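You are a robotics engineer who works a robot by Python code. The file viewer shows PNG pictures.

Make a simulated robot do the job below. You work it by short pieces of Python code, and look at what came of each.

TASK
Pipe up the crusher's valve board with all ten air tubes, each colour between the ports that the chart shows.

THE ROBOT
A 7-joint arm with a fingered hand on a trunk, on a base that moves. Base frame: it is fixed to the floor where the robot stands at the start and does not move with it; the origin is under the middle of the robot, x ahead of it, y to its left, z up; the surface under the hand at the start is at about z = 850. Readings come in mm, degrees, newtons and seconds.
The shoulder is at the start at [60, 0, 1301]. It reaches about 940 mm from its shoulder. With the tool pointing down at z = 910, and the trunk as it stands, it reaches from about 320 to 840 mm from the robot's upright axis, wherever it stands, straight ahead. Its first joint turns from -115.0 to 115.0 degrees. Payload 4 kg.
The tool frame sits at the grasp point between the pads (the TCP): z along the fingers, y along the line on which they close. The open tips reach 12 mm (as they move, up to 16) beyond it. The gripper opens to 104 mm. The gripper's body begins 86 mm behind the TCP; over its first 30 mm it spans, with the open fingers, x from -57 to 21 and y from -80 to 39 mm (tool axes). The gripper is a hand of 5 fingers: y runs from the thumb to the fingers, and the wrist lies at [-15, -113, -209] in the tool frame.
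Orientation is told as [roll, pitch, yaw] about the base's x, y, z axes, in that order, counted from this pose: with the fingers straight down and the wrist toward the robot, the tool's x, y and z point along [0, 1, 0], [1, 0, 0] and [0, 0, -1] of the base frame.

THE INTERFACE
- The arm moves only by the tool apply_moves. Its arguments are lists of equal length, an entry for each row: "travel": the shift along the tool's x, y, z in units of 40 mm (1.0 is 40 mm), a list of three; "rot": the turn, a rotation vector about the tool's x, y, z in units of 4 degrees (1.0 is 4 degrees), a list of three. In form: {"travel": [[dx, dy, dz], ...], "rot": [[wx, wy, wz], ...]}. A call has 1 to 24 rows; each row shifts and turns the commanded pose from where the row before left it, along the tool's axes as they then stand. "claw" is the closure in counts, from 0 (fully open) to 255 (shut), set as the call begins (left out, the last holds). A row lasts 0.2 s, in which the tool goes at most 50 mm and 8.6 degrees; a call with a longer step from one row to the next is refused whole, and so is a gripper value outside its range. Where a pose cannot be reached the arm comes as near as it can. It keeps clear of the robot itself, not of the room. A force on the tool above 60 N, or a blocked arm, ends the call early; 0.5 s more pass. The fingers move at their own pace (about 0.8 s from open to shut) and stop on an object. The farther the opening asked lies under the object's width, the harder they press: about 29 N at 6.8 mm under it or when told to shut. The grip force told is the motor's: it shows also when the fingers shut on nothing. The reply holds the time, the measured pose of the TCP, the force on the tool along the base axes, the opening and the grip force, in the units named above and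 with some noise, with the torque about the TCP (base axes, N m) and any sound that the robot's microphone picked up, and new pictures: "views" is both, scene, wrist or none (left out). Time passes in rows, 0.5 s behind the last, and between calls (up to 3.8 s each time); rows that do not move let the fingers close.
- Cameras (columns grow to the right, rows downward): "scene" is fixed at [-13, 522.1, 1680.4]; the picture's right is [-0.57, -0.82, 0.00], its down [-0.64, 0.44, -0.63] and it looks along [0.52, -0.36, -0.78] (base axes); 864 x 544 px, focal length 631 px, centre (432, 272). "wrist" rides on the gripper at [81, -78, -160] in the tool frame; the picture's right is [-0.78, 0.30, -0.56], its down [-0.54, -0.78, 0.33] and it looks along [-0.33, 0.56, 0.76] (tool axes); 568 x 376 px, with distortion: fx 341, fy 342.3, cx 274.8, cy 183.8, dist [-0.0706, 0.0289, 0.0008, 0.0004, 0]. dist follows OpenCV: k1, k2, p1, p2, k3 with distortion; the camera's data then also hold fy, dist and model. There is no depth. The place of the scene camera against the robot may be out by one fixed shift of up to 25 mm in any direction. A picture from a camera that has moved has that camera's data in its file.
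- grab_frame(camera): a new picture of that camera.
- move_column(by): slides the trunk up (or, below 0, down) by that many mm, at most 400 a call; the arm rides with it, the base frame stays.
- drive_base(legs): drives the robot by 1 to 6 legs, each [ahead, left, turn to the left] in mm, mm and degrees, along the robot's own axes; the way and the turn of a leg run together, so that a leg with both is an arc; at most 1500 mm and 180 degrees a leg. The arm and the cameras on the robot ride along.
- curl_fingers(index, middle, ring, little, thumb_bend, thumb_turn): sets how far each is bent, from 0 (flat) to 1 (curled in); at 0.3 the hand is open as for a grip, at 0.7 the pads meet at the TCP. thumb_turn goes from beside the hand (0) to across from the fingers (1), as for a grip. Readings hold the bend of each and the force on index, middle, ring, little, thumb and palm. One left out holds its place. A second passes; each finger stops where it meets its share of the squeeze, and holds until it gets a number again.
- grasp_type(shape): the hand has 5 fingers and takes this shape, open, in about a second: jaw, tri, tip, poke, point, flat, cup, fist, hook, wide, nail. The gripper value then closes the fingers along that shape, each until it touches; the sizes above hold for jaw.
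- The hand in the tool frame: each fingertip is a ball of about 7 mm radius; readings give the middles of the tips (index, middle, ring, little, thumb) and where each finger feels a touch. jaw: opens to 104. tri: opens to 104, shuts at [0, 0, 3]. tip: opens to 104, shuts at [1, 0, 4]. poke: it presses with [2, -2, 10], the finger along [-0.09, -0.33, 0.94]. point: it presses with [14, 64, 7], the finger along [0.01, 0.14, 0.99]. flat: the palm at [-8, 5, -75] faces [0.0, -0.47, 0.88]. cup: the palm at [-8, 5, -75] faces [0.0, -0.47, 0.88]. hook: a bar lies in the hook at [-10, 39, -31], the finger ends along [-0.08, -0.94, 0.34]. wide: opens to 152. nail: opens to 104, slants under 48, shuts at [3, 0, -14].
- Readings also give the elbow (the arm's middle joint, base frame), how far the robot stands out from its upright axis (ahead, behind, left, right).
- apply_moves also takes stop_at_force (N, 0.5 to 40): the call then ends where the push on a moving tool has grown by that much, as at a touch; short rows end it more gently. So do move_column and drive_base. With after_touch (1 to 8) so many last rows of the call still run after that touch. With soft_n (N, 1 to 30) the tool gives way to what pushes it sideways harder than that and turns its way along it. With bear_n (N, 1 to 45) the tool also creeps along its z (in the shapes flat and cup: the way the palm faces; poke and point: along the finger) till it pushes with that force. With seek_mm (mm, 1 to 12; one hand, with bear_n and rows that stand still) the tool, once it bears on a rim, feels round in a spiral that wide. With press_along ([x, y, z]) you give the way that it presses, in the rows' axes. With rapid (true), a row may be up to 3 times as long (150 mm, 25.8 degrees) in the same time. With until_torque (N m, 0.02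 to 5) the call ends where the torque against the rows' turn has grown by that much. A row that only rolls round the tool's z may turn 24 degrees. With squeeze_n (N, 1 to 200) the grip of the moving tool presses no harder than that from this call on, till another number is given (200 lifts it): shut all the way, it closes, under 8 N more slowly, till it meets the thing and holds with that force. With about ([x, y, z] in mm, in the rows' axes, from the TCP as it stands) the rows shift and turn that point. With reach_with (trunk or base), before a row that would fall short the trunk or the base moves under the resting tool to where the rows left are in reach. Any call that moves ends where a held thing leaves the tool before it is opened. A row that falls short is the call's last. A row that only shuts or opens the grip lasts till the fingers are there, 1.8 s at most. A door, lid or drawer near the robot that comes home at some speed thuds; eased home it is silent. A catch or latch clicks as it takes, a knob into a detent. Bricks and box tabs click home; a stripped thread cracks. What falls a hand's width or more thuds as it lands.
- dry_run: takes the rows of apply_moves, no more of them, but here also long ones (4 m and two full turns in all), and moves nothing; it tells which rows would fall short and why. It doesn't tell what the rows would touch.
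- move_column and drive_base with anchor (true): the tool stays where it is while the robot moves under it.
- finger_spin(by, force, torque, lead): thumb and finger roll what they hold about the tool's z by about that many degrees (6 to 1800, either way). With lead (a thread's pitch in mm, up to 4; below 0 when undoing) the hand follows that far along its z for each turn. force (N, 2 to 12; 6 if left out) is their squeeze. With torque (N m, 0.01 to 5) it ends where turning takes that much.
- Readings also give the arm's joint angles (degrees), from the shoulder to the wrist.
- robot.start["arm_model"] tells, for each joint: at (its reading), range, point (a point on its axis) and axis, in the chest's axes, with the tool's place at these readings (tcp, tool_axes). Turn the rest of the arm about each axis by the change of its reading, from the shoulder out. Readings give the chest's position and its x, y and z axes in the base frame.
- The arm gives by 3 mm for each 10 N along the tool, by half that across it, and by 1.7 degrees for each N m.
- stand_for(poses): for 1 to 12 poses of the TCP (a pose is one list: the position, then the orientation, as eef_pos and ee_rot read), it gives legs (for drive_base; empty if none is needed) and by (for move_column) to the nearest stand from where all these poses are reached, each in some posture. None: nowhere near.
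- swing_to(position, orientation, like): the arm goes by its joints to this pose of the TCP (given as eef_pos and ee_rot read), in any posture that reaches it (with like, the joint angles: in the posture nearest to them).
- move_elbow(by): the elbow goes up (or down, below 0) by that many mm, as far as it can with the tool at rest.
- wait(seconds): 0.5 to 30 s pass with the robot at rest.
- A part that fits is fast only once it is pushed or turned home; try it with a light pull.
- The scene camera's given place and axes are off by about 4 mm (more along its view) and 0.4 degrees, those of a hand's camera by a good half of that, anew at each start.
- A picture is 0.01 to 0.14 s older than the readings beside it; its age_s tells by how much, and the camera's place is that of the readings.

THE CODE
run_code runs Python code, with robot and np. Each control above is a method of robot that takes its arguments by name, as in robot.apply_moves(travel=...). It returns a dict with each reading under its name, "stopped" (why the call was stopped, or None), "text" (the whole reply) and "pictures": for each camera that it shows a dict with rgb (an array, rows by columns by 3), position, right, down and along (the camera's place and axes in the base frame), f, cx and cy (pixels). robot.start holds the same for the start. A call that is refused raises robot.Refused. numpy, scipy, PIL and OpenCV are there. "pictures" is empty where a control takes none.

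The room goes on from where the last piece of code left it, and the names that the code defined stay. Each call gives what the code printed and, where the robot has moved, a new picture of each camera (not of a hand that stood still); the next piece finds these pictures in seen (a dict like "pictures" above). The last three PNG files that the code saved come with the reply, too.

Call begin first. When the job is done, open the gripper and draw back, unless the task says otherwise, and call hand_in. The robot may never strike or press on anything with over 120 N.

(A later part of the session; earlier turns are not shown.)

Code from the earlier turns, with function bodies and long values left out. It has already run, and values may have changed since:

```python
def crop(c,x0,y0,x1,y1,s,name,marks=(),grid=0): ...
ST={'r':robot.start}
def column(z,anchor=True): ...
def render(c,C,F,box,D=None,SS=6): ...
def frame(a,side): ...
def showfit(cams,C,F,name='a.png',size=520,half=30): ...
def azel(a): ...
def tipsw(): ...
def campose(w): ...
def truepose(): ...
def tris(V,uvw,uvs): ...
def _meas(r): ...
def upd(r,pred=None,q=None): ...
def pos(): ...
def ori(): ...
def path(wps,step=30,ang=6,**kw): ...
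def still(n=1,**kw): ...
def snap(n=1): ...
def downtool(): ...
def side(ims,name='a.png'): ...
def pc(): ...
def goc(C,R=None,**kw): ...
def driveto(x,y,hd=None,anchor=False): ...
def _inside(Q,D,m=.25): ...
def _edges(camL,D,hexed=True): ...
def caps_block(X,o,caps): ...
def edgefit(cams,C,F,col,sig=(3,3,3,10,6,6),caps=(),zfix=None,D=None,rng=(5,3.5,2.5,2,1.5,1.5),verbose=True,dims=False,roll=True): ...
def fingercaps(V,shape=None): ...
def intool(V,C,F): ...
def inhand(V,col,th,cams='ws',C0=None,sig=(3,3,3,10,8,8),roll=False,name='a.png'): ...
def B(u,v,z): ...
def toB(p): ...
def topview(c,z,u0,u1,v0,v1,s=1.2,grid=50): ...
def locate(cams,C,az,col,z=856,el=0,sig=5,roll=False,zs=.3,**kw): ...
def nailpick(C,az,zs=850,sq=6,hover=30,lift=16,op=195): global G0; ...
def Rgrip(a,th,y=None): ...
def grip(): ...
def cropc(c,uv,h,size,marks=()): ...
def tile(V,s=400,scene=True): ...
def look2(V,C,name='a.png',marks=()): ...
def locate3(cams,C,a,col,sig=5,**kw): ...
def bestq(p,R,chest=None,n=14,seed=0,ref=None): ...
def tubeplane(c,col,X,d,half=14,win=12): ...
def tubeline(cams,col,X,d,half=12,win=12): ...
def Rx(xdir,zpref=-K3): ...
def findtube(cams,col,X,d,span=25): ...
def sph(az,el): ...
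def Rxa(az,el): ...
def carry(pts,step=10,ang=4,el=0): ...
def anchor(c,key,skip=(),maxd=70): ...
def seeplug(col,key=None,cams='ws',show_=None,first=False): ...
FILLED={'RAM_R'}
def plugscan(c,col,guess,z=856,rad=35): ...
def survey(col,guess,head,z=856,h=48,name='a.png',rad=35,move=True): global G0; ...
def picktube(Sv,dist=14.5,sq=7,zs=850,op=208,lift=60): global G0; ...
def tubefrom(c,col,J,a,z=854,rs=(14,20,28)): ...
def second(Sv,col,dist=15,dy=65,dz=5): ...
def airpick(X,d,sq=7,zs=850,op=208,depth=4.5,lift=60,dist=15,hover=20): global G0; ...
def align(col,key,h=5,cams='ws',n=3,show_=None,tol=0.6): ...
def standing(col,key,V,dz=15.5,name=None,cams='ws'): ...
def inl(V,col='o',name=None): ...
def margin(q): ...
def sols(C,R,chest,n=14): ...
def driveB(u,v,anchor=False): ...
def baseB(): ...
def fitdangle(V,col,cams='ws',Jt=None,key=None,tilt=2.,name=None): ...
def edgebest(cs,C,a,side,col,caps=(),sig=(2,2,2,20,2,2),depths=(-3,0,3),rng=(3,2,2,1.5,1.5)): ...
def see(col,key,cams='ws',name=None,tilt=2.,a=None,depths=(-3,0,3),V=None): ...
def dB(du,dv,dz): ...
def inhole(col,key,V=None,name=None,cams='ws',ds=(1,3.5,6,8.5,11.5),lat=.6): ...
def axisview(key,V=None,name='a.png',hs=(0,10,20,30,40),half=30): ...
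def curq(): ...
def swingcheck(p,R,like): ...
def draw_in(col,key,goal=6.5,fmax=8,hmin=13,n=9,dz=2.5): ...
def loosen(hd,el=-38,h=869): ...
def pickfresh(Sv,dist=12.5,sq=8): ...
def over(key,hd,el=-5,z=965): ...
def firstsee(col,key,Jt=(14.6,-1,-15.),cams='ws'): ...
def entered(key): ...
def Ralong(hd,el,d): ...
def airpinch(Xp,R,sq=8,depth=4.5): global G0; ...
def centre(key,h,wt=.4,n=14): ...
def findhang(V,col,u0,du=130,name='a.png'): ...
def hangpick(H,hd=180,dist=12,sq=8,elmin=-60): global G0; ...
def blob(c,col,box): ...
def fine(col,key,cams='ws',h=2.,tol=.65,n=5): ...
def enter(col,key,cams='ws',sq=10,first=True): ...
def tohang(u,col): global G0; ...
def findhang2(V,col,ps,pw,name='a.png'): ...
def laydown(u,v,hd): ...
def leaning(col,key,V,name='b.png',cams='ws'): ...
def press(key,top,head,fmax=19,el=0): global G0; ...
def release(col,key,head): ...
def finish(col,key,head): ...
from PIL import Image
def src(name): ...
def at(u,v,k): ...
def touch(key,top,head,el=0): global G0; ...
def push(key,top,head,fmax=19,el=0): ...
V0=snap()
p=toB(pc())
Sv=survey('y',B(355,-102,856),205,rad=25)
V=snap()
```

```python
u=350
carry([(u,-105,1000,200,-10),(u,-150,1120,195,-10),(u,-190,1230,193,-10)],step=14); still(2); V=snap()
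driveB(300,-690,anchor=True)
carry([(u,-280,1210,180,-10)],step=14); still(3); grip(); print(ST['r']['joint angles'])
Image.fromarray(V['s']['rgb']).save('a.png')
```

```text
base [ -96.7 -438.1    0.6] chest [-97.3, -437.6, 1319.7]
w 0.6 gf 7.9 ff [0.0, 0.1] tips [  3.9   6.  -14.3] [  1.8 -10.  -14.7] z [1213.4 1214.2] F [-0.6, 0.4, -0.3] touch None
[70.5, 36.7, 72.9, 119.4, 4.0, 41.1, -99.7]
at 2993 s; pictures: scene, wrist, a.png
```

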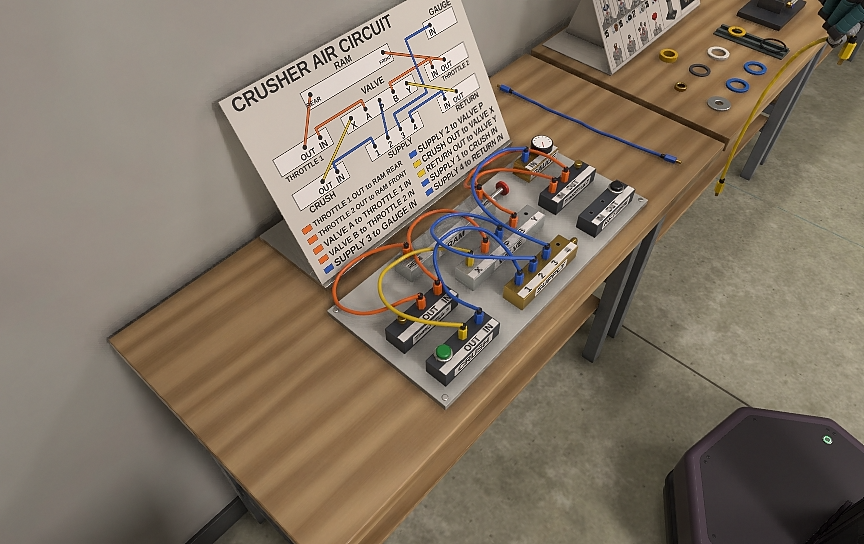

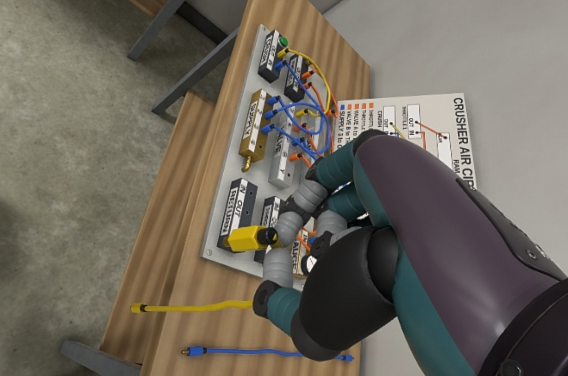

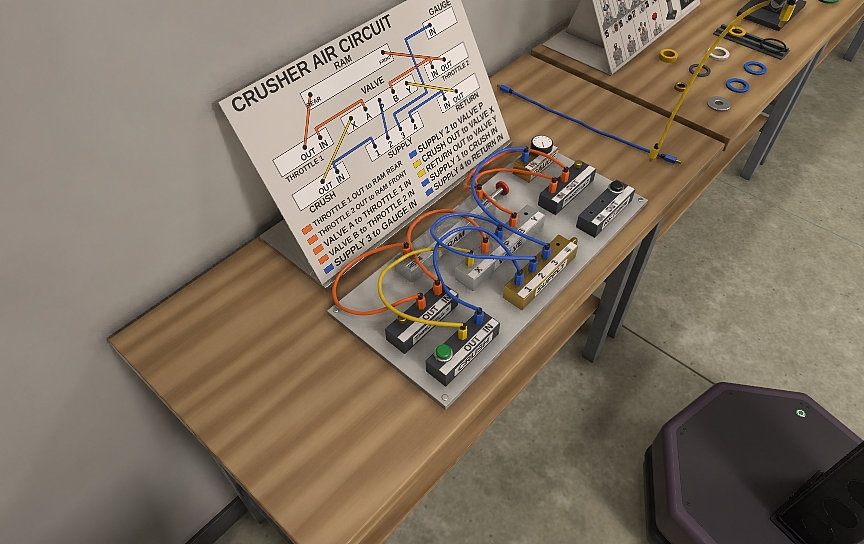

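```python
driveB(70,-690)
carry([(90,-280,1170,172,-10),(62,-275,1080,152,-5)],step=12)
driveB(70,-650,anchor=True)
carry([(62,-240,1010,145,-5),(66,-100,992,136,-5),over('Y',131)],step=9)
ST['col']='y'; firstsee('y','Y')
```

```text
base [-151.2 -205.5    0.7] chest [-148.9, -206.0, 1318.6]
base [-106.3 -200.6    0.6] chest [-106.0, -202.9, 1319.3]
anchor [-0.75 -0.57  0.  ]
score 110 Jt [ 12.8    0.33 -21.95] az/el [161.8 -85.6] tip-port(uvz) [-2.62 -2.42 39.99] joint [-1.03  0.22 80.17]
score 119 Jt [ 13.8  -0.7 -23.7] az/el [153. -87.] tip [-2.7 -2.6 41.6] joint [-1.5 -1.2 81.8] F [-0.6, -0.1, -0.2] anch [-0.8 -0.5]
w 0.6 gf 8.0 ff [0.1, 0.0] tips [  3.9   6.  -14.3] [  1.8 -10.  -14.7] z [966.3 966.9] F [-0.6, -0.1, -0.2] touch None
q [12.0, 69.3, 26.0, 83.7, 23.7, -0.2, -74.6]
at 3022 s; pictures: scene, wrist, a.png
```

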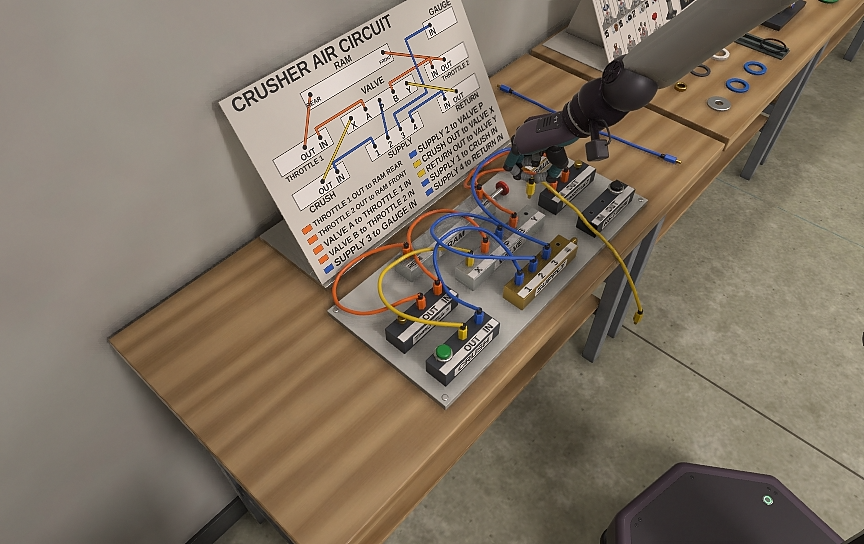

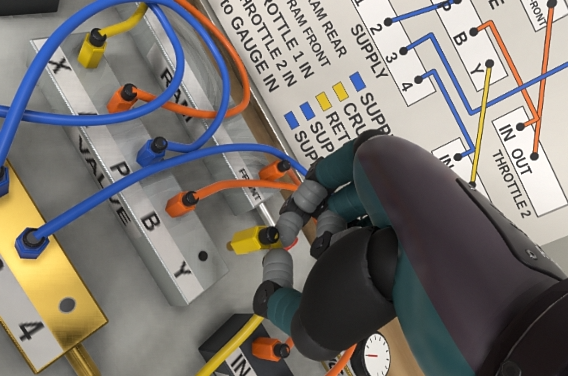

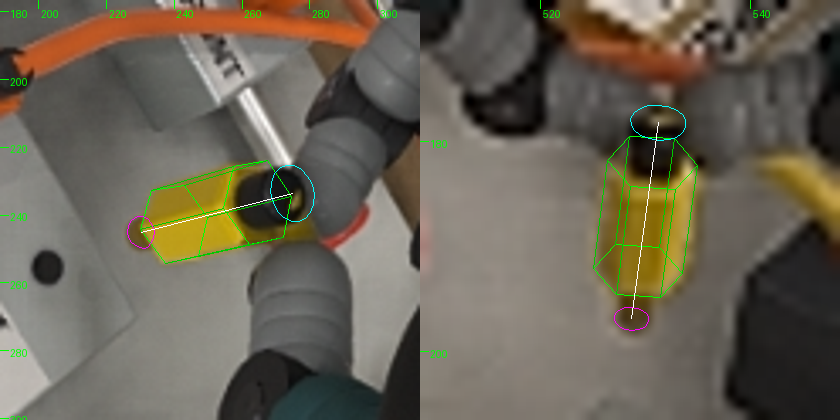

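```python
enter('y','Y',sq=10)
print(entered('Y')); grip()
```

```text
score 119 Jt [ 13.9  -0.9 -23.7] az/el [156. -87.] tip [-2.7 -2.9 41.5] joint [-1.5 -1.4 81.8] F [-1.0, -0.1, -0.5] anch [-0.7 -0.6]
score 120 Jt [ 13.1  -1.  -22.6] az/el [162. -87.] tip [ 0.4 -0.2  3.8] joint [ 1.5  1.6 44. ] F [-1.1, 0.2, -0.5] anch [-0.6  0. ]
score 121 Jt [ 12.9  -0.7 -22.5] az/el [162. -87.] tip [0.4 0.2 2.2] joint [ 1.5  2.  42.5] F [-0.1, 0.8, 0.0] anch [-0.9 -0.1]
score 120 Jt [ 12.8  -0.7 -21.2] az/el [166. -87.] tip [ 0.5 -0.2  0.4] joint [ 1.5  1.8 40.7] F [0.6, 0.3, -0.6] anch None
score 119 Jt [ 13.   -0.8 -21.2] az/el [163. -87.] tip [-0.  -0.3  1.9] joint [ 1.   1.5 42.2] F [0.3, -0.6, 0.5] anch None
anchor [-0.18 -0.25  0.  ]
in hole: scores [(114, np.float64(1.3)), (115, np.float64(1.7)), (114, np.float64(2.3))] tip [ 0.1 -0.1 -1.7] joint [ 0.4  0.9 38.6] el -88 Jt [ 13.8  -1.3 -22.7] F [0.1, 0.7, 0.4]
pinch [10.8  7.4 27.4]
True
w 0.3 gf 9.8 ff [0.2, 0.1] tips [  3.9   6.  -14.3] [  1.8 -10.  -14.7] z [924.1 924.7] F [0.1, 0.7, 0.4] touch None
at 3041 s; pictures: scene, wrist, a.png, b.png
```

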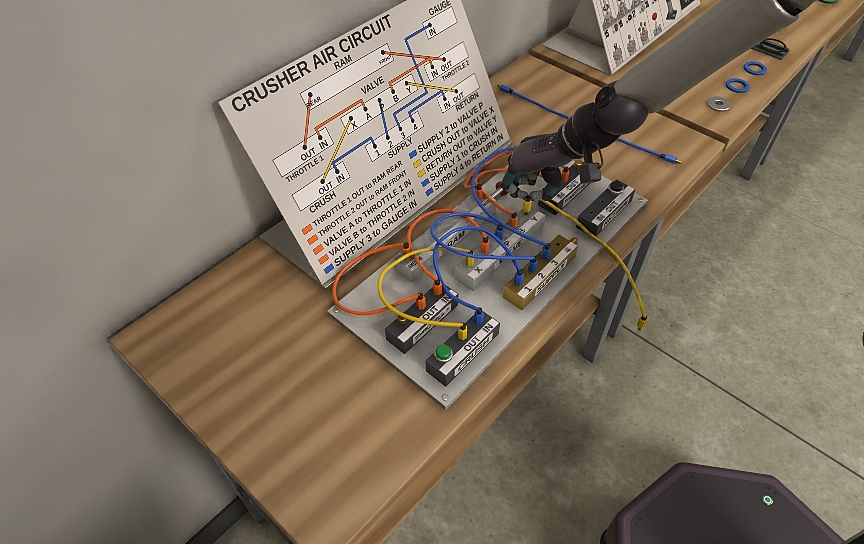

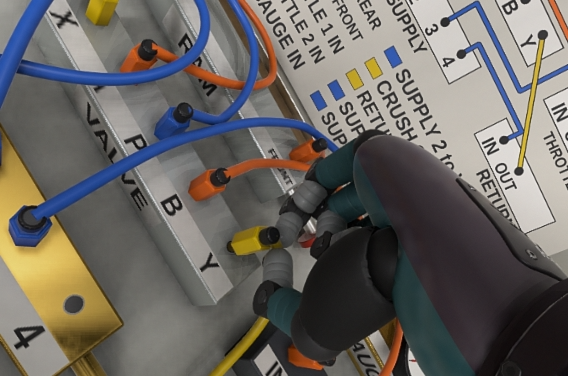

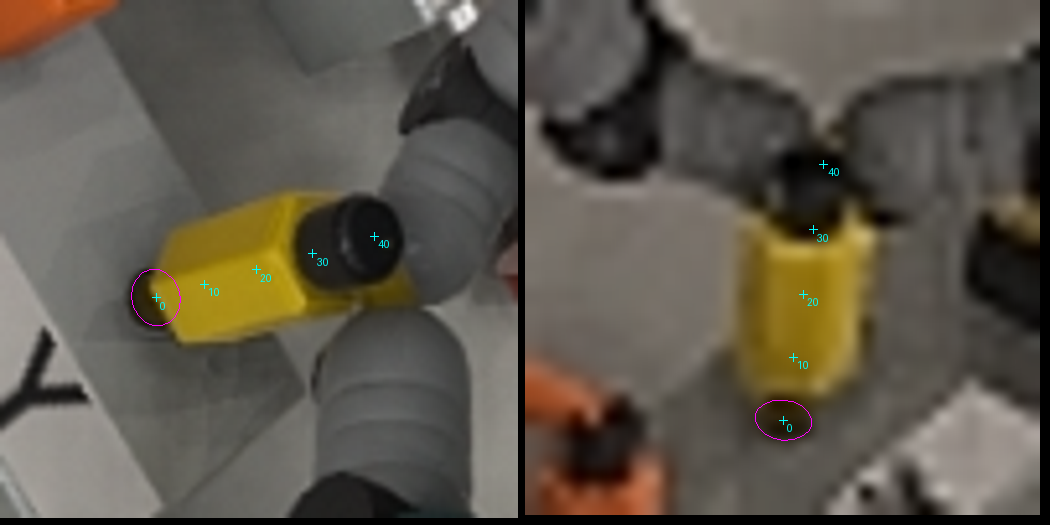

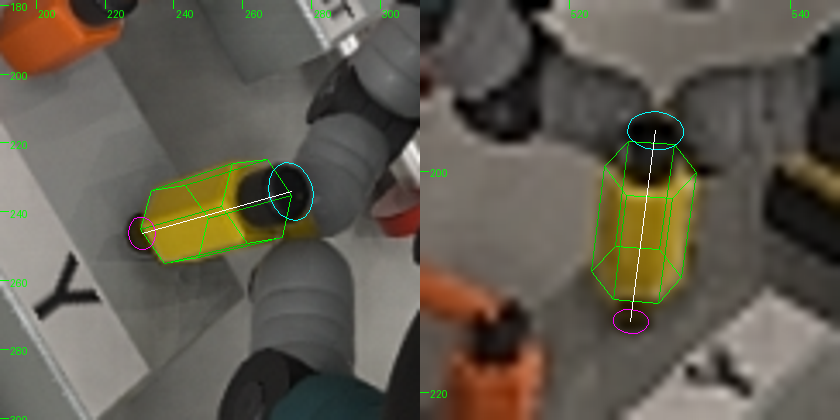

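```python
draw_in('y','Y',n=10,hmin=13,fmax=7.5,goal=6.6,dz=2.2)
V=snap(); inhole('y','Y',V,name='b.png',ds=(4,7,9)); grip(); axisview('Y',V);
```

```text
in hole: scores [(124, np.float64(2.3)), (128, np.float64(3.1)), (127, np.float64(3.4))] tip [ 0.4  0.2 -3.1] joint [ 0.3 -0.  37.2] el -90 Jt [ 13.4  -1.7 -23.3] F [0.6, 0.8, 1.7]
   pinch [10.2  6.6 25.3] w 0.7
in hole: scores [(122, np.float64(3.4)), (125, np.float64(4.4)), (126, np.float64(4.7))] tip [ 0.4  0.5 -4.6] joint [ 0.5 -0.5 35.6] el -89 Jt [ 14.1  -3.3 -24.1] F [0.3, -0.2, 2.7]
   pinch [ 9.9  6.9 23.1] w 1.0
in hole: scores [(123, np.float64(4.5)), (124, np.float64(5.3)), (123, np.float64(5.7))] tip [ 0.5  0.6 -5.3] joint [ 0.4 -0.7 35. ] el -88 Jt [ 13.9  -3.7 -25.1] F [0.5, -0.1, 4.9]
   pinch [ 9.7  7.5 21.1] w 1.3
in hole: scores [(122, np.float64(5.6)), (123, np.float64(5.9)), (123, np.float64(6.7))] tip [ 0.1 -0.4 -5.9] joint [ 0.6  0.  34.4] el -89 Jt [ 13.4  -2.7 -26.3] F [0.5, -0.3, 5.1]
   pinch [ 9.6  7.9 19.1] w 1.2
in hole: scores [(120, np.float64(5.3)), (125, np.float64(6.1)), (107, np.float64(7.0))] tip [ 0.3  0.3 -6.1] joint [-0.   0.4 34.2] el -90 Jt [ 14.3  -3.3 -27.1] F [1.3, -0.2, 5.8]
   pinch [ 9.3  8.2 17.4] w 2.1
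in hole: scores [(115, np.float64(6.1)), (118, np.float64(7.0)), (116, np.float64(7.3))] tip [ 0.5  0.3 -7. ] joint [-0.8  0.1 33.3] el -88 Jt [ 14.1  -3.1 -27.7] F [1.8, -0.4, 7.9]
   pinch [ 9.3  8.  15.7] w 1.8
in hole: scores [(115, np.float64(5.8)), (116, np.float64(6.4)), (116, np.float64(7.2))] tip [ 0.5  0.4 -7.2] joint [-0.7  0.2 33. ] el -88 Jt [ 14.   -2.9 -27.4] F [2.1, -0.6, 6.9]
w 1.8 gf 9.8 ff [3.6, 1.4] tips [  6.2   4.6 -15.1] [  2.6  -9.9 -15.8] z [913. 914.] F [2.1, -0.6, 6.9] touch [[9.2, 0.4, -10.9], [10.8, -7.0, -16.0]]
anchor [ 0.47 -0.39  0.  ]
at 3052 s; pictures: scene, wrist, b.png, a.png
```

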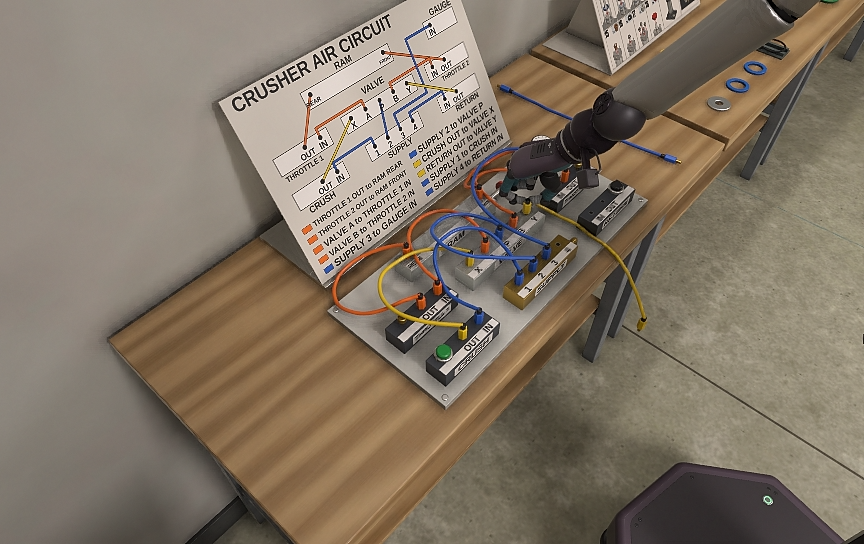

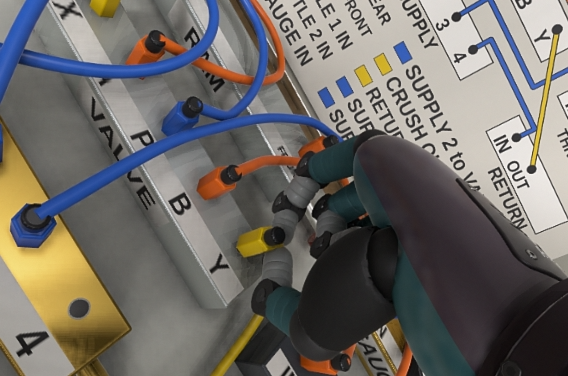

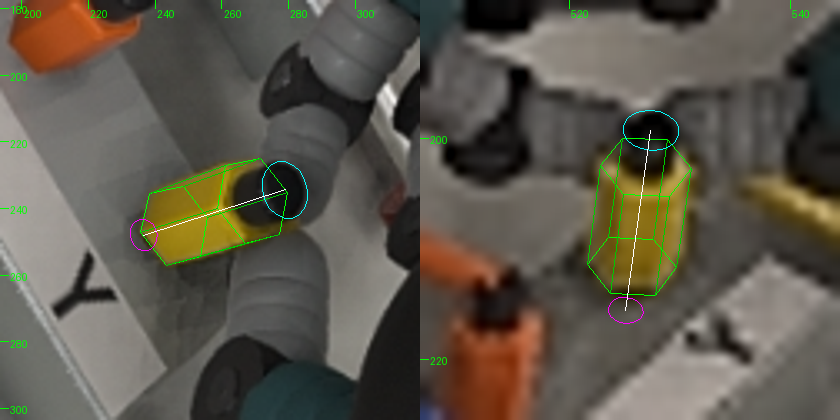

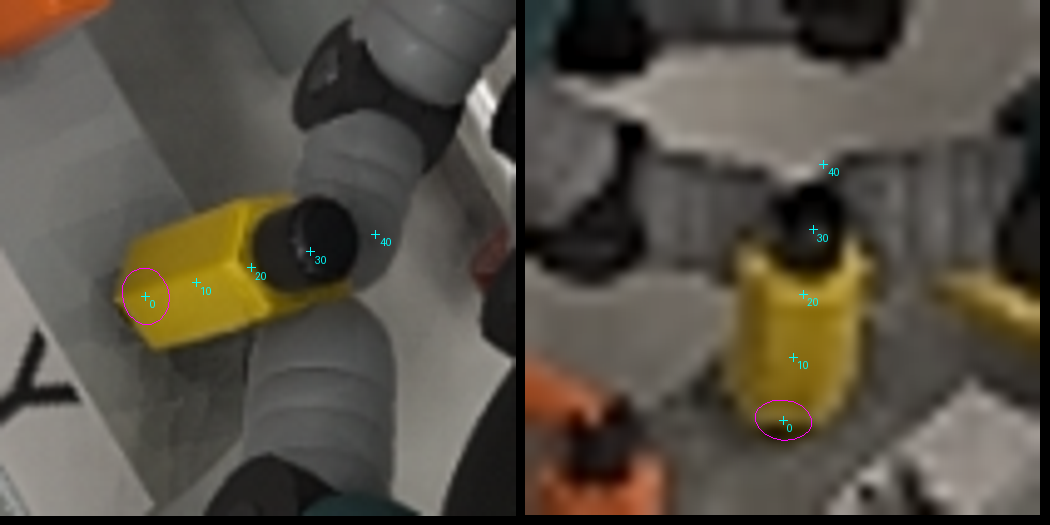

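```python
ok,J=release('y','Y',131); print(ok,toB(J))
Image.open('a.png').save('b.png')
if ok:
    top=J; f,dz=touch('Y',top,126); print(dz)
```

```text
lean: score 104 tip [ 0.2  0.4 -6. ] top [ 1.3 -0.4 34.2] el -88
True [ 77.38  -0.41 927.24]
STOPPED: stopped in row 9: the force on the tool changed by as much as was asked; the commanded pose now lies on the ro
touch dF [ 0.3 -0.8  1.2] pinch [ 0.8 -0.7 42. ] top z 34.2
w 0.0 gf 8.0 ff [0.0, 0.0] tips [  3.7   2.6 -14.2] [  3.   -6.8 -15.8] z [934.3 935.9] F [-0.4, -0.6, 0.9] touch None
anchor [-0.38 -0.41  0.  ]
7.797457578645435
at 3070 s; pictures: scene, wrist, b.png, a.png
```

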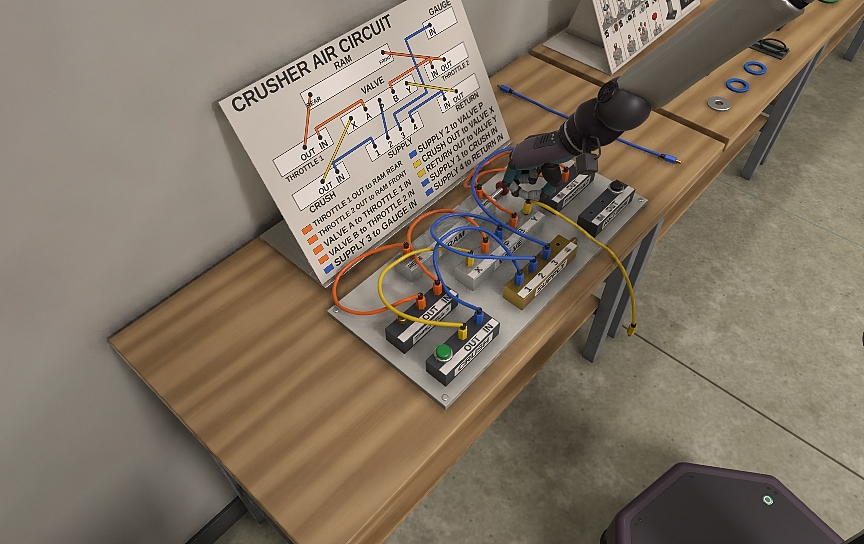

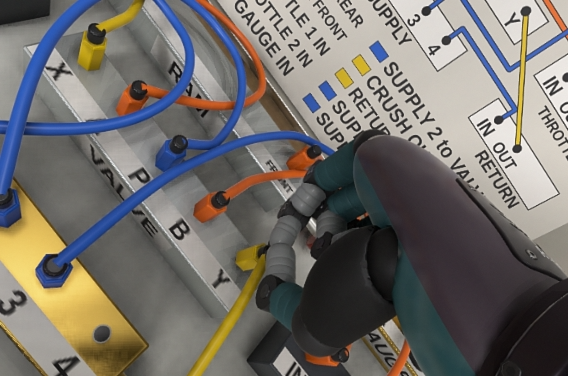

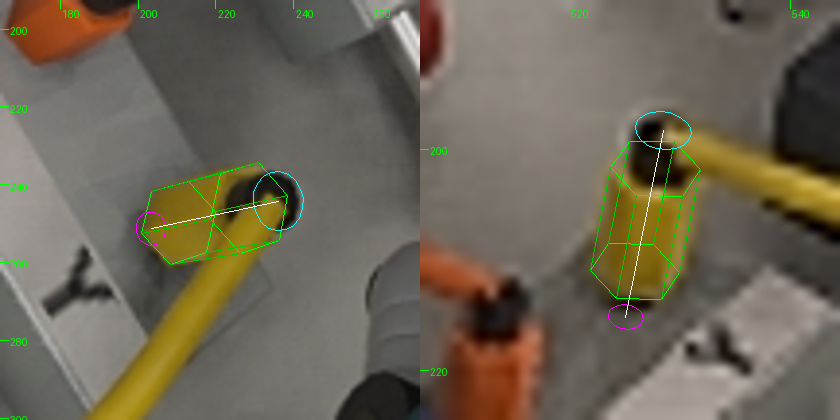

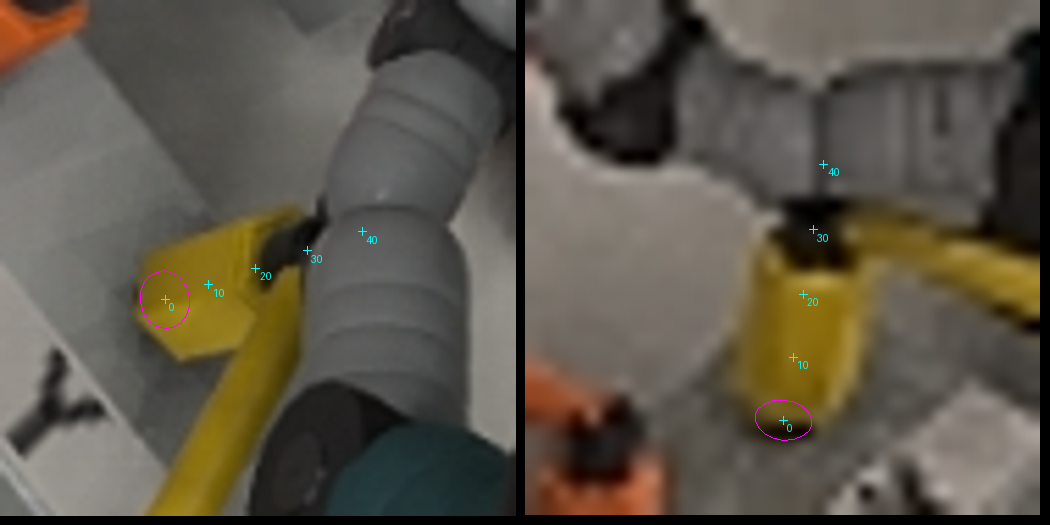

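```python
print(push('Y',top,126)); print(sorted(FILLED))
```

```text
NOTE: heard: snap
F [-1.3, 0.3, 12.4] z 35.97068349781409
SNAP
lean: score 105 tip [  0.2   0.  -11.2] top [ 0.9 -0.1 29.1] el -89
True
['A', 'B', 'CI', 'CO', 'G', 'P', 'RAM_F', 'RAM_R', 'S1', 'S2', 'S3', 'T1I', 'T1O', 'T2I', 'T2O', 'X', 'Y']
at 3077 s; pictures: scene, wrist, b.png
```

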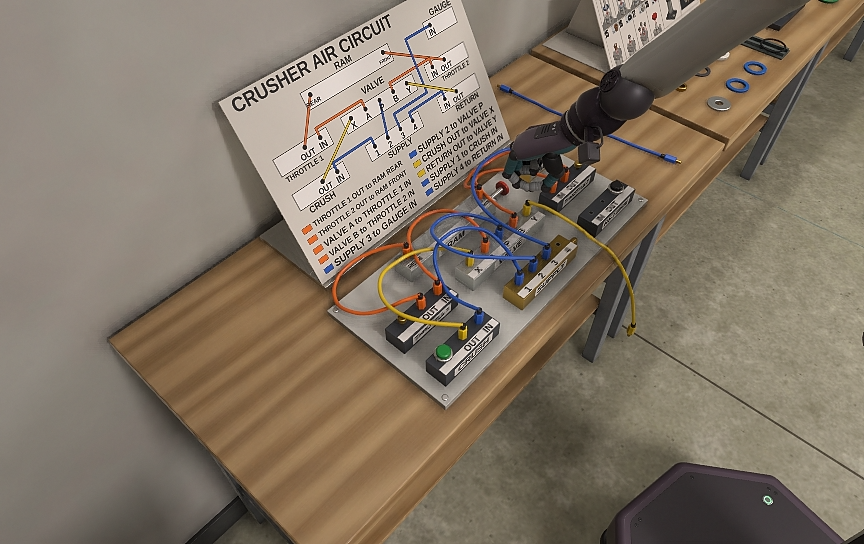

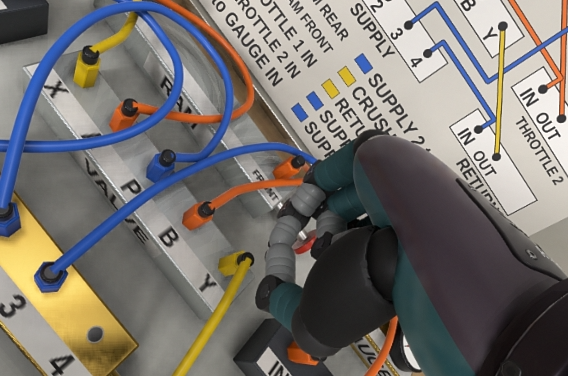

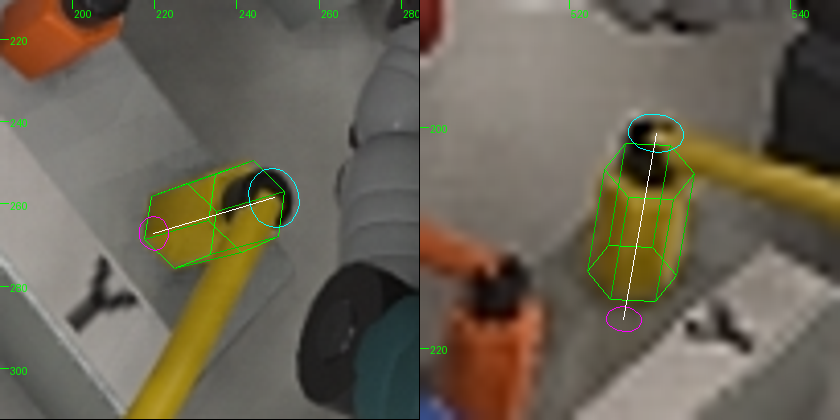

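```python
H=tohang(105,'y')
```

```text
q1 [ 39.  70.  51.  95. -18.  31. -96.] err 0.0 min [  68. -110. 1028.  125.  -10.] max [  98.  -59. 1032.  185.    0.]
base [-165.7 -172.2    0.7] chest [-164.8, -174.7, 1319.9]
t 3088.0 p [324.5, -116.9, 920.7] rpy [-15.0, -0.1, 110.2] F [-0.8, 1.0, 0.1] T [0.0, 0.0, 0.02] w 20.5 gf 0.1 ff [0.0, 0.0, 0.1, 0.0, 0.0, 0.0] q [50.3, 68.5, 57.0, 101.9, -21.1, 39.7, -111.1]
tube at [ 142.96 -216.79  726.71] az/el [211. -74.] n [9] res [0.] sv [1.]
hang: blob 0.19 score 77 joint [ 144.7 -222.6  705.6]
at 3088 s; pictures: scene, wrist, a.png
```

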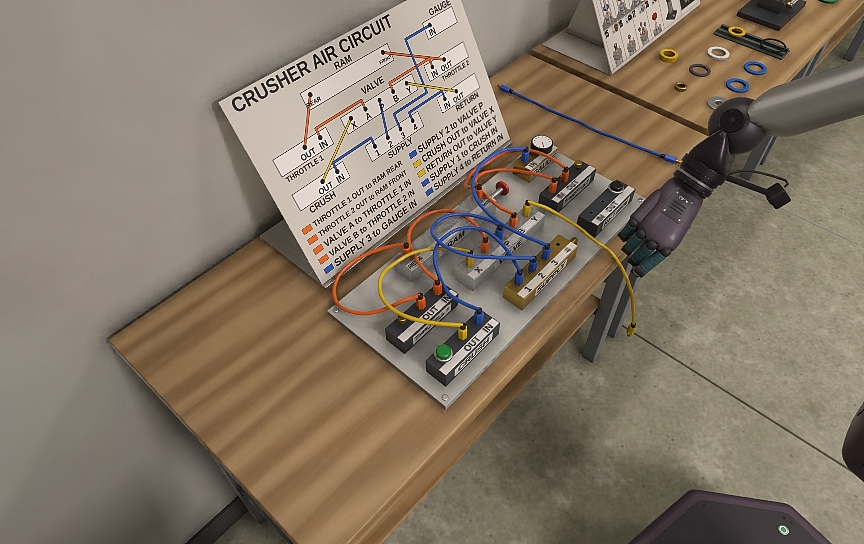

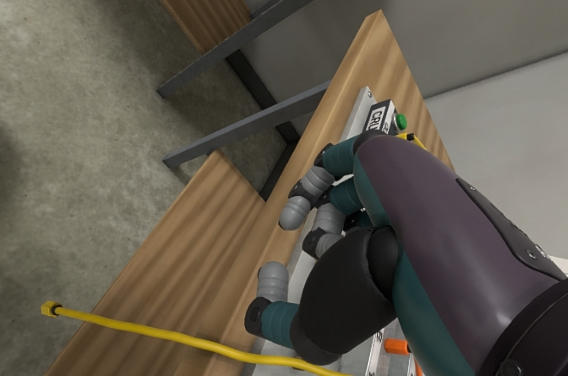

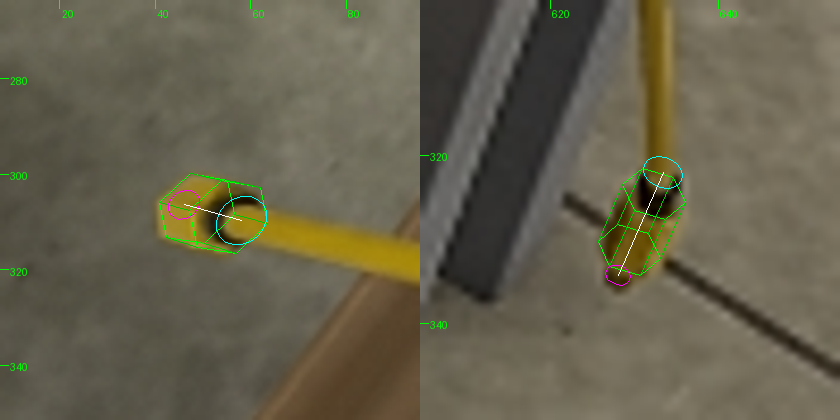

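```python
driveB(70,-700,anchor=True); carry([(135,-225,935,200,-15)],step=20); still(3); V=snap(); H=findhang(V,'y',145,du=40)
ok=hangpick(H,hd=184,dist=12); print(ok,toB(pc()),ST['r']['joint angles'])
```

```text
base [-158.2 -215.7    0.6] chest [-155.7, -215.7, 1199.7]
tube at [ 142.33 -216.99  725.81] az/el [211.4 -74.1] n [9] res [0.] sv [1.]
hang: blob 0.20 score 73 joint [ 144.3 -222.7  704.6]
tube at [ 143.59 -218.36  724.11] az/el [210.1 -76.5] n [9, 6, 4] res [ 0.49 -0.19  1.8 ] sv [1.42 1.   0.  ]
score 151 [ 145.  -222.2  704.3] moved [ 0.6 -0.6 -0.3]
err [0.2 0.8 0. ]
w 0.3 gf 8.0 ff [0.0, 0.1] tips [  8.4   3.8 -13.5] [  3.8 -11.2 -14.2] z [712.2 718.1] F [0.3, 0.3, 0.2] touch None
w 0.3 gf 8.2 ff [0.1, 0.1] tips [  8.4   3.8 -13.5] [  3.8 -11.2 -14.2] z [737.5 743.5] F [0.6, 0.1, 0.3] touch None
True [ 144.1  -231.95  741.44] [68.6, 106.9, 39.0, 103.8, -86.1, -16.0, -110.8]
at 3107 s; pictures: scene, wrist, b.png, a.png
```

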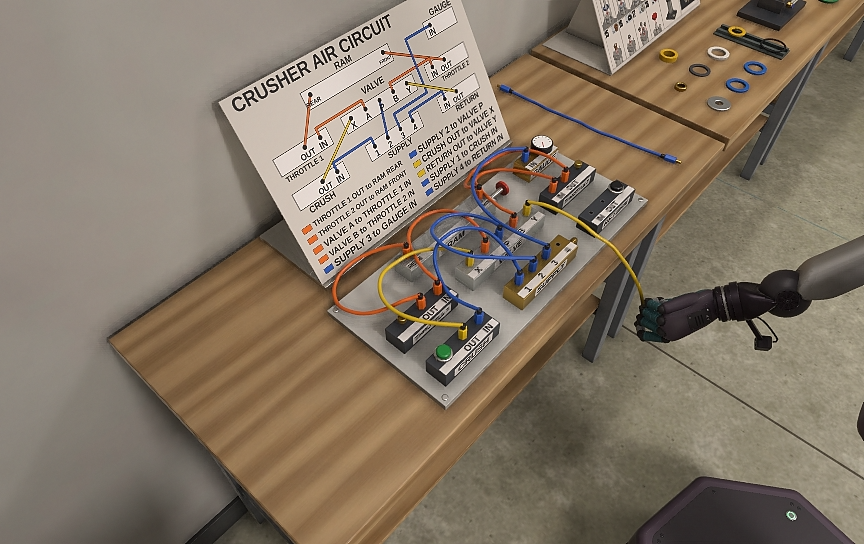

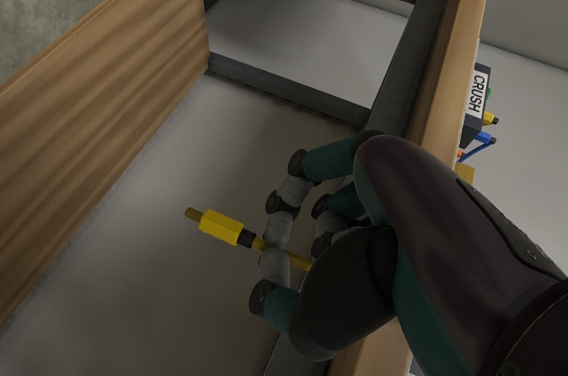

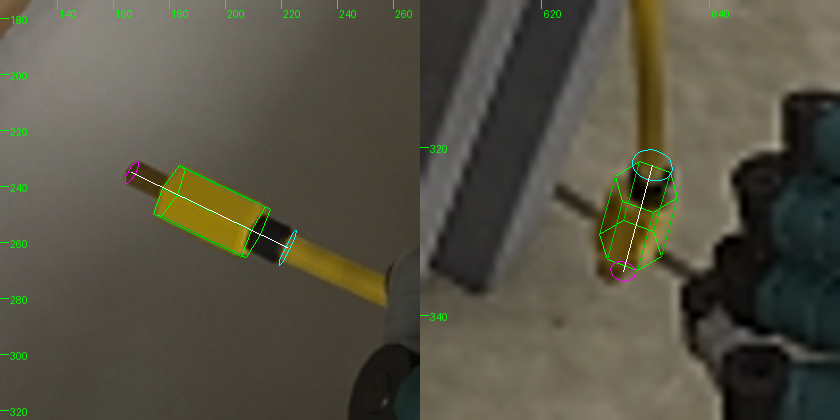

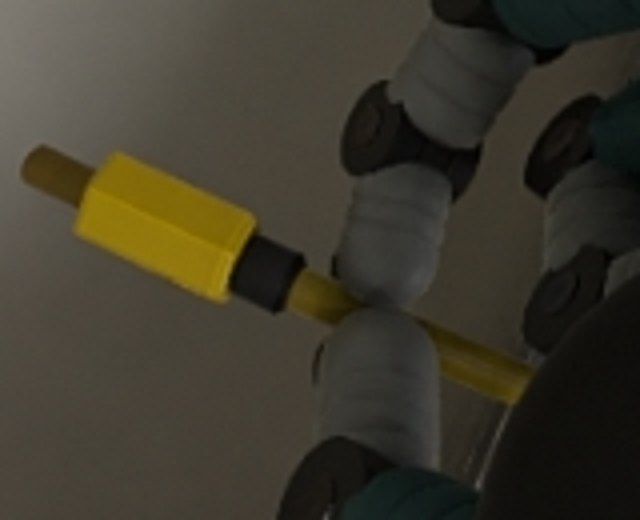

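```python
u=145
carry([(u,-255,850,184,-40),(u,-235,960,187,-15)],step=10); column(1320); driveB(200,-650,anchor=True)
carry([(180,-250,1020,195,-5),(260,-185,1020,205,-5)],step=10); still(3); V=snap(); grip(); print(ST['r']['joint angles']); crop(V['w'],170,160,340,300,4,'a.png')
```

```text
base [ -76.4 -330.4    0.8] chest [-77.2, -325.0, 1322.2]
w 0.3 gf 8.4 ff [0.1, 0.0] tips [  8.4   3.8 -13.5] [  3.8 -11.2 -14.2] z [1024.3 1025.4] F [0.7, 0.0, -0.4] touch None
[49.5, 76.5, 59.4, 96.5, -33.1, 52.5, -102.6]
at 3126 s; pictures: scene, wrist, a.png
```

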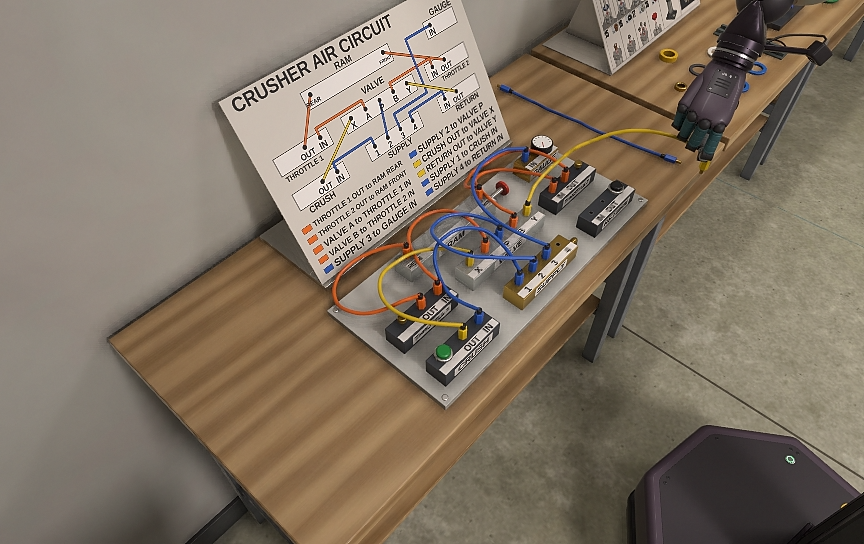

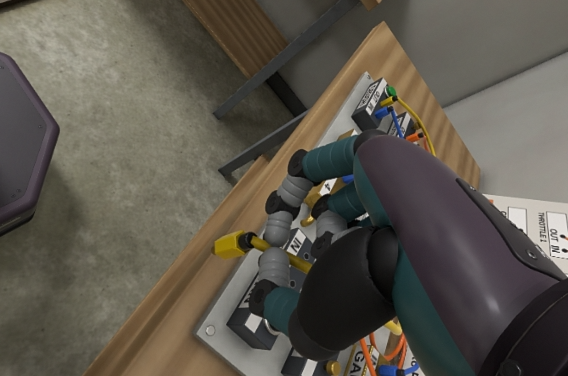

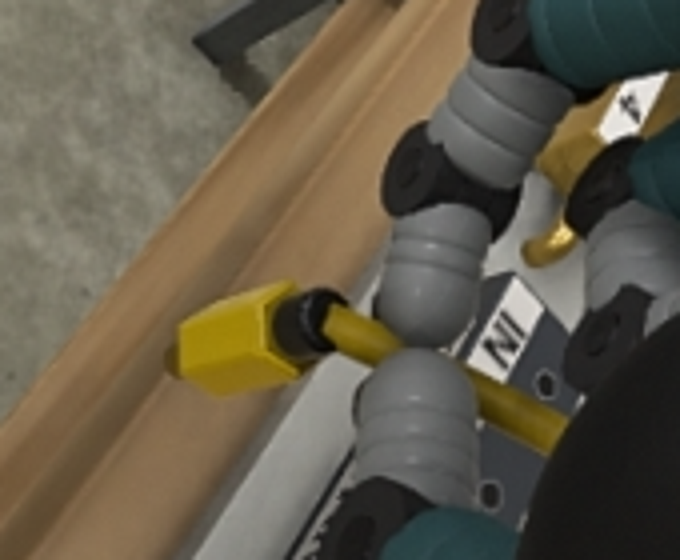

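```python
carry([(310,-100,1005,200,-5),(285,-45,985,175,-5),(240,-50,975,150,-5)],step=10); driveB(170,-650,anchor=True); carry([over('RO',134)],step=8)
firstsee('y','RO',Jt=(18,-3,-15))
```

```text
base [ -87.1 -291.     0.8] chest [-85.8, -291.9, 1322.0]
anchor [ 0.11 -0.99  0.  ]
score 101 Jt [18.22 -3.04 -9.77] az/el [152.4 -87.5] tip-port(uvz) [-2.28 -5.19 29.57] joint [-1.13 -3.83 69.83]
score 101 Jt [ 18.6  -3.4 -10.6] az/el [152. -88.] tip [-2.3 -5.5 30.4] joint [-1.3 -4.4 70.7] F [0.2, -0.4, -0.2] anch [ 0.1 -1. ]
w 0.3 gf 8.4 ff [0.1, 0.1] tips [  8.4   3.8 -13.5] [  3.8 -11.2 -14.2] z [967.4 968.5] F [0.2, -0.4, -0.2] touch None
q [22.8, 66.2, 29.8, 99.2, -14.2, -7.0, -46.6]
at 3141 s; pictures: scene, wrist, a.png
```

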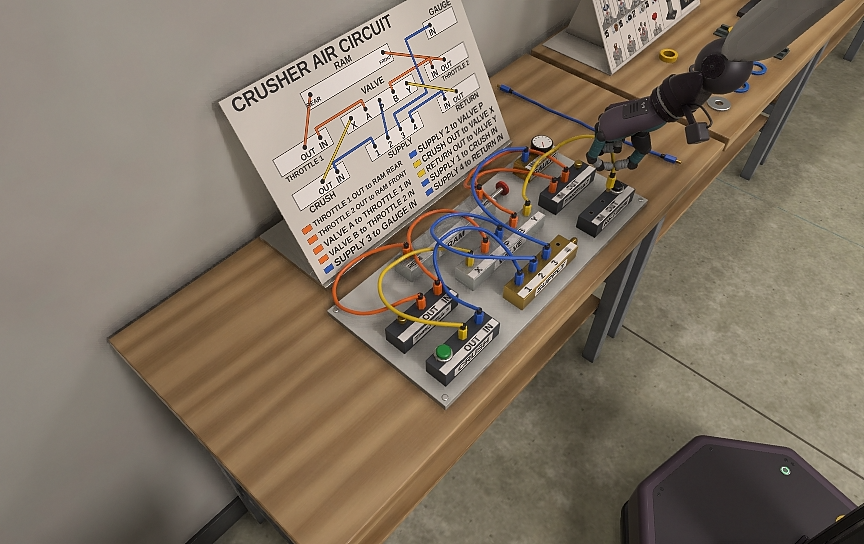

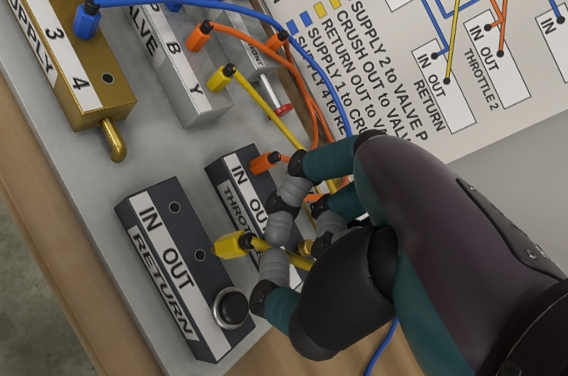

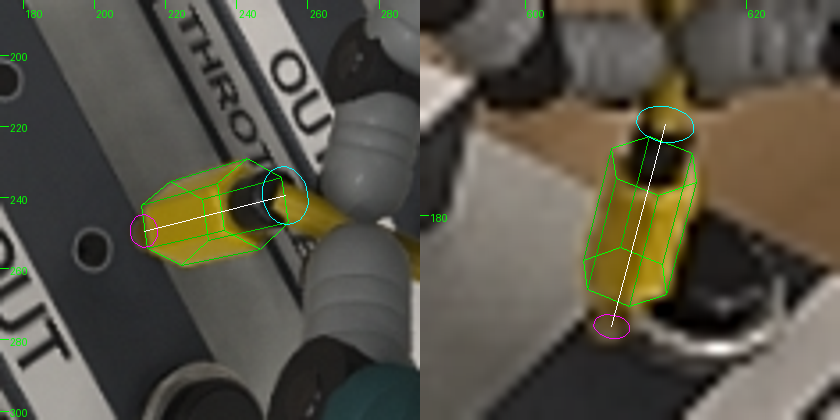

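```python
enter('y','RO',sq=9)
print(entered('RO')); grip()
```

```text
score 104 Jt [ 18.5  -3.2 -10.5] az/el [158. -88.] tip [-2.2 -5.4 30.2] joint [-1.4 -4.2 70.5] F [0.1, -0.2, 0.0] anch [ 0.1 -1. ]
score 107 Jt [ 18.6  -3.1 -10.8] az/el [190. -88.] tip [ 0.3 -1.3  4.3] joint [ 0.4  0.4 44.6] F [0.2, 0.0, 0.0] anch [-0.1 -1. ]
score 106 Jt [ 17.8  -3.2 -10.4] az/el [169. -87.] tip [ 0.1 -0.7  1.9] joint [ 1.   1.4 42.1] F [0.1, -0.1, -0.1] anch [-0.4 -0.6]
anchor [ 0.01 -1.25  0.  ]
in hole: scores [(120, np.float64(1.0)), (120, np.float64(1.4)), (114, np.float64(2.6))] tip [-0.1 -0.6 -1. ] joint [-0.4  0.6 39.3] el -88 Jt [ 19.3  -3.1 -12.4] F [-0.4, -0.2, 1.4]
pinch [12.6 11.6 38.8]
False
w 0.3 gf 9.1 ff [0.1, 0.1] tips [  8.4   3.8 -13.5] [  3.8 -11.2 -14.2] z [934.3 935.4] F [-0.4, -0.2, 1.4] touch None
at 3154 s; pictures: scene, wrist, a.png, b.png
```

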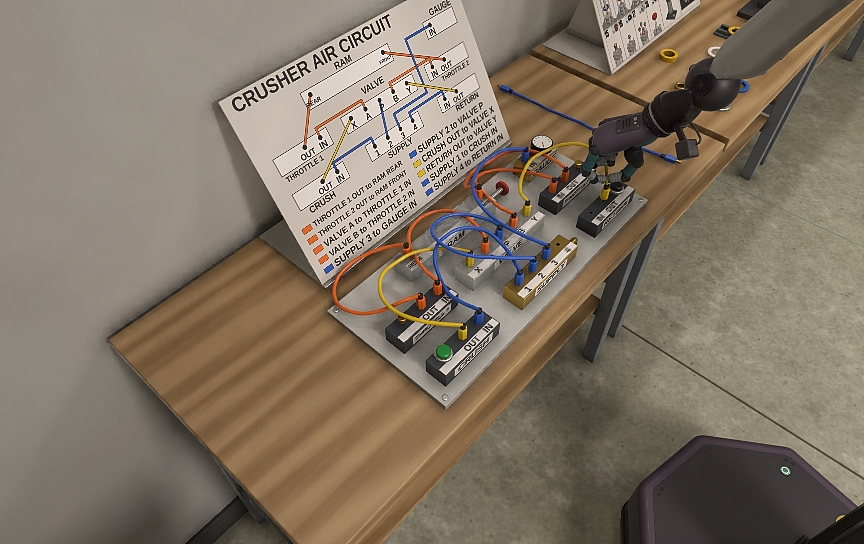

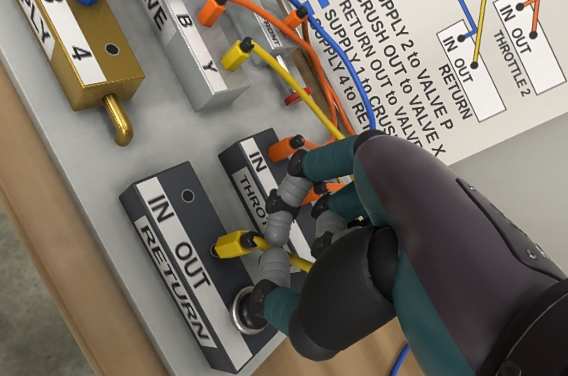

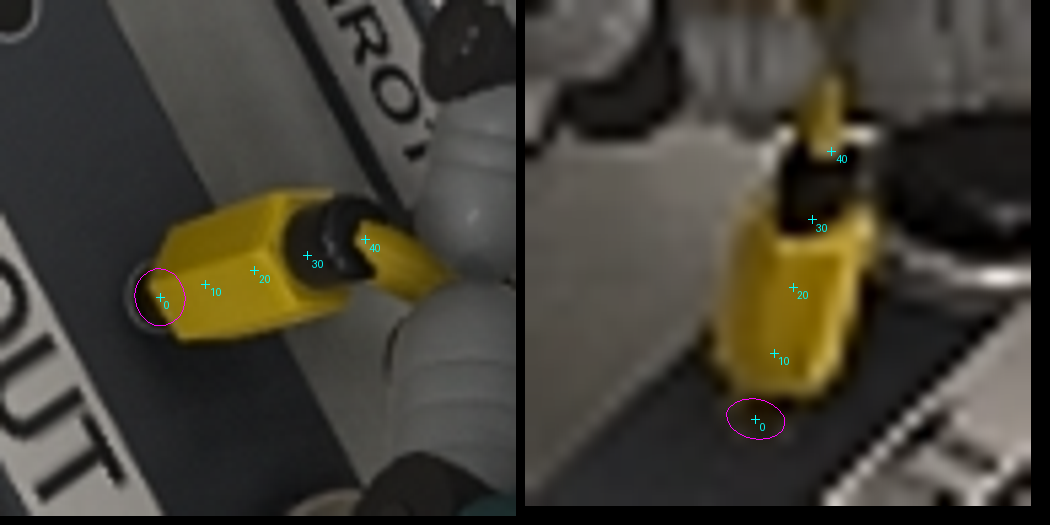

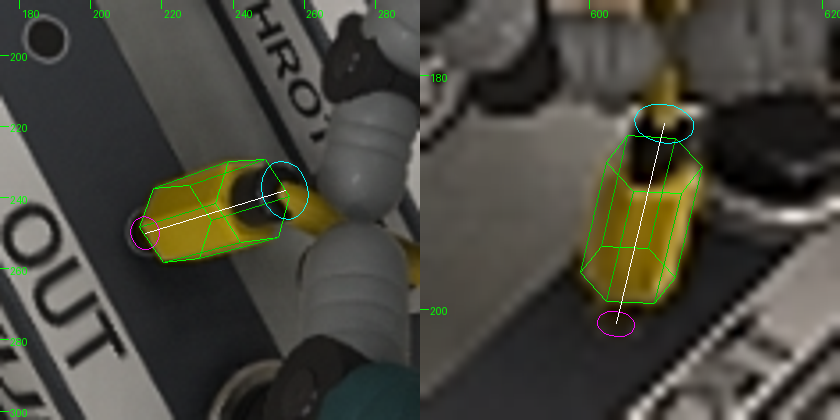

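```python
draw_in('y','RO',n=3,hmin=19,fmax=6,goal=6.6,dz=2.2); axisview('RO'); grip()
```

```text
in hole: scores [(116, np.float64(0.7)), (117, np.float64(1.7)), (118, np.float64(2.5))] tip [ 0.1 -0.3 -2.5] joint [-0.5  0.9 37.7] el -88 Jt [ 19.1  -2.4 -13.3] F [-0.1, -0.2, 1.9]
   pinch [12.7 11.2 36.4] w 0.3
in hole: scores [(120, np.float64(2.1)), (118, np.float64(2.6)), (103, np.float64(4.5))] tip [ 0.  -0.5 -2.1] joint [-0.8  0.7 38.1] el -88 Jt [ 18.9  -2.3 -14.7] F [-0.6, -1.0, 3.4]
   pinch [12.9 10.6 34.5] w 0.3
in hole: scores [(118, np.float64(2.5)), (119, np.float64(3.2)), (119, np.float64(3.6))] tip [-0.1  0.1 -3.6] joint [ 1.1 -0.9 36.7] el -88 Jt [ 18.6  -3.  -15.5] F [-0.2, -0.3, 4.1]
   pinch [13.5  9.9 32.7] w 0.3
anchor [-0.01 -1.41  0.  ]
w 0.3 gf 7.9 ff [0.0, 0.0] tips [  7.6   4.9 -12.3] [  3.1 -11.1 -15.1] z [927.  930.3] F [-0.1, -0.4, 4.3] touch None
at 3158 s; pictures: scene, wrist, a.png
```

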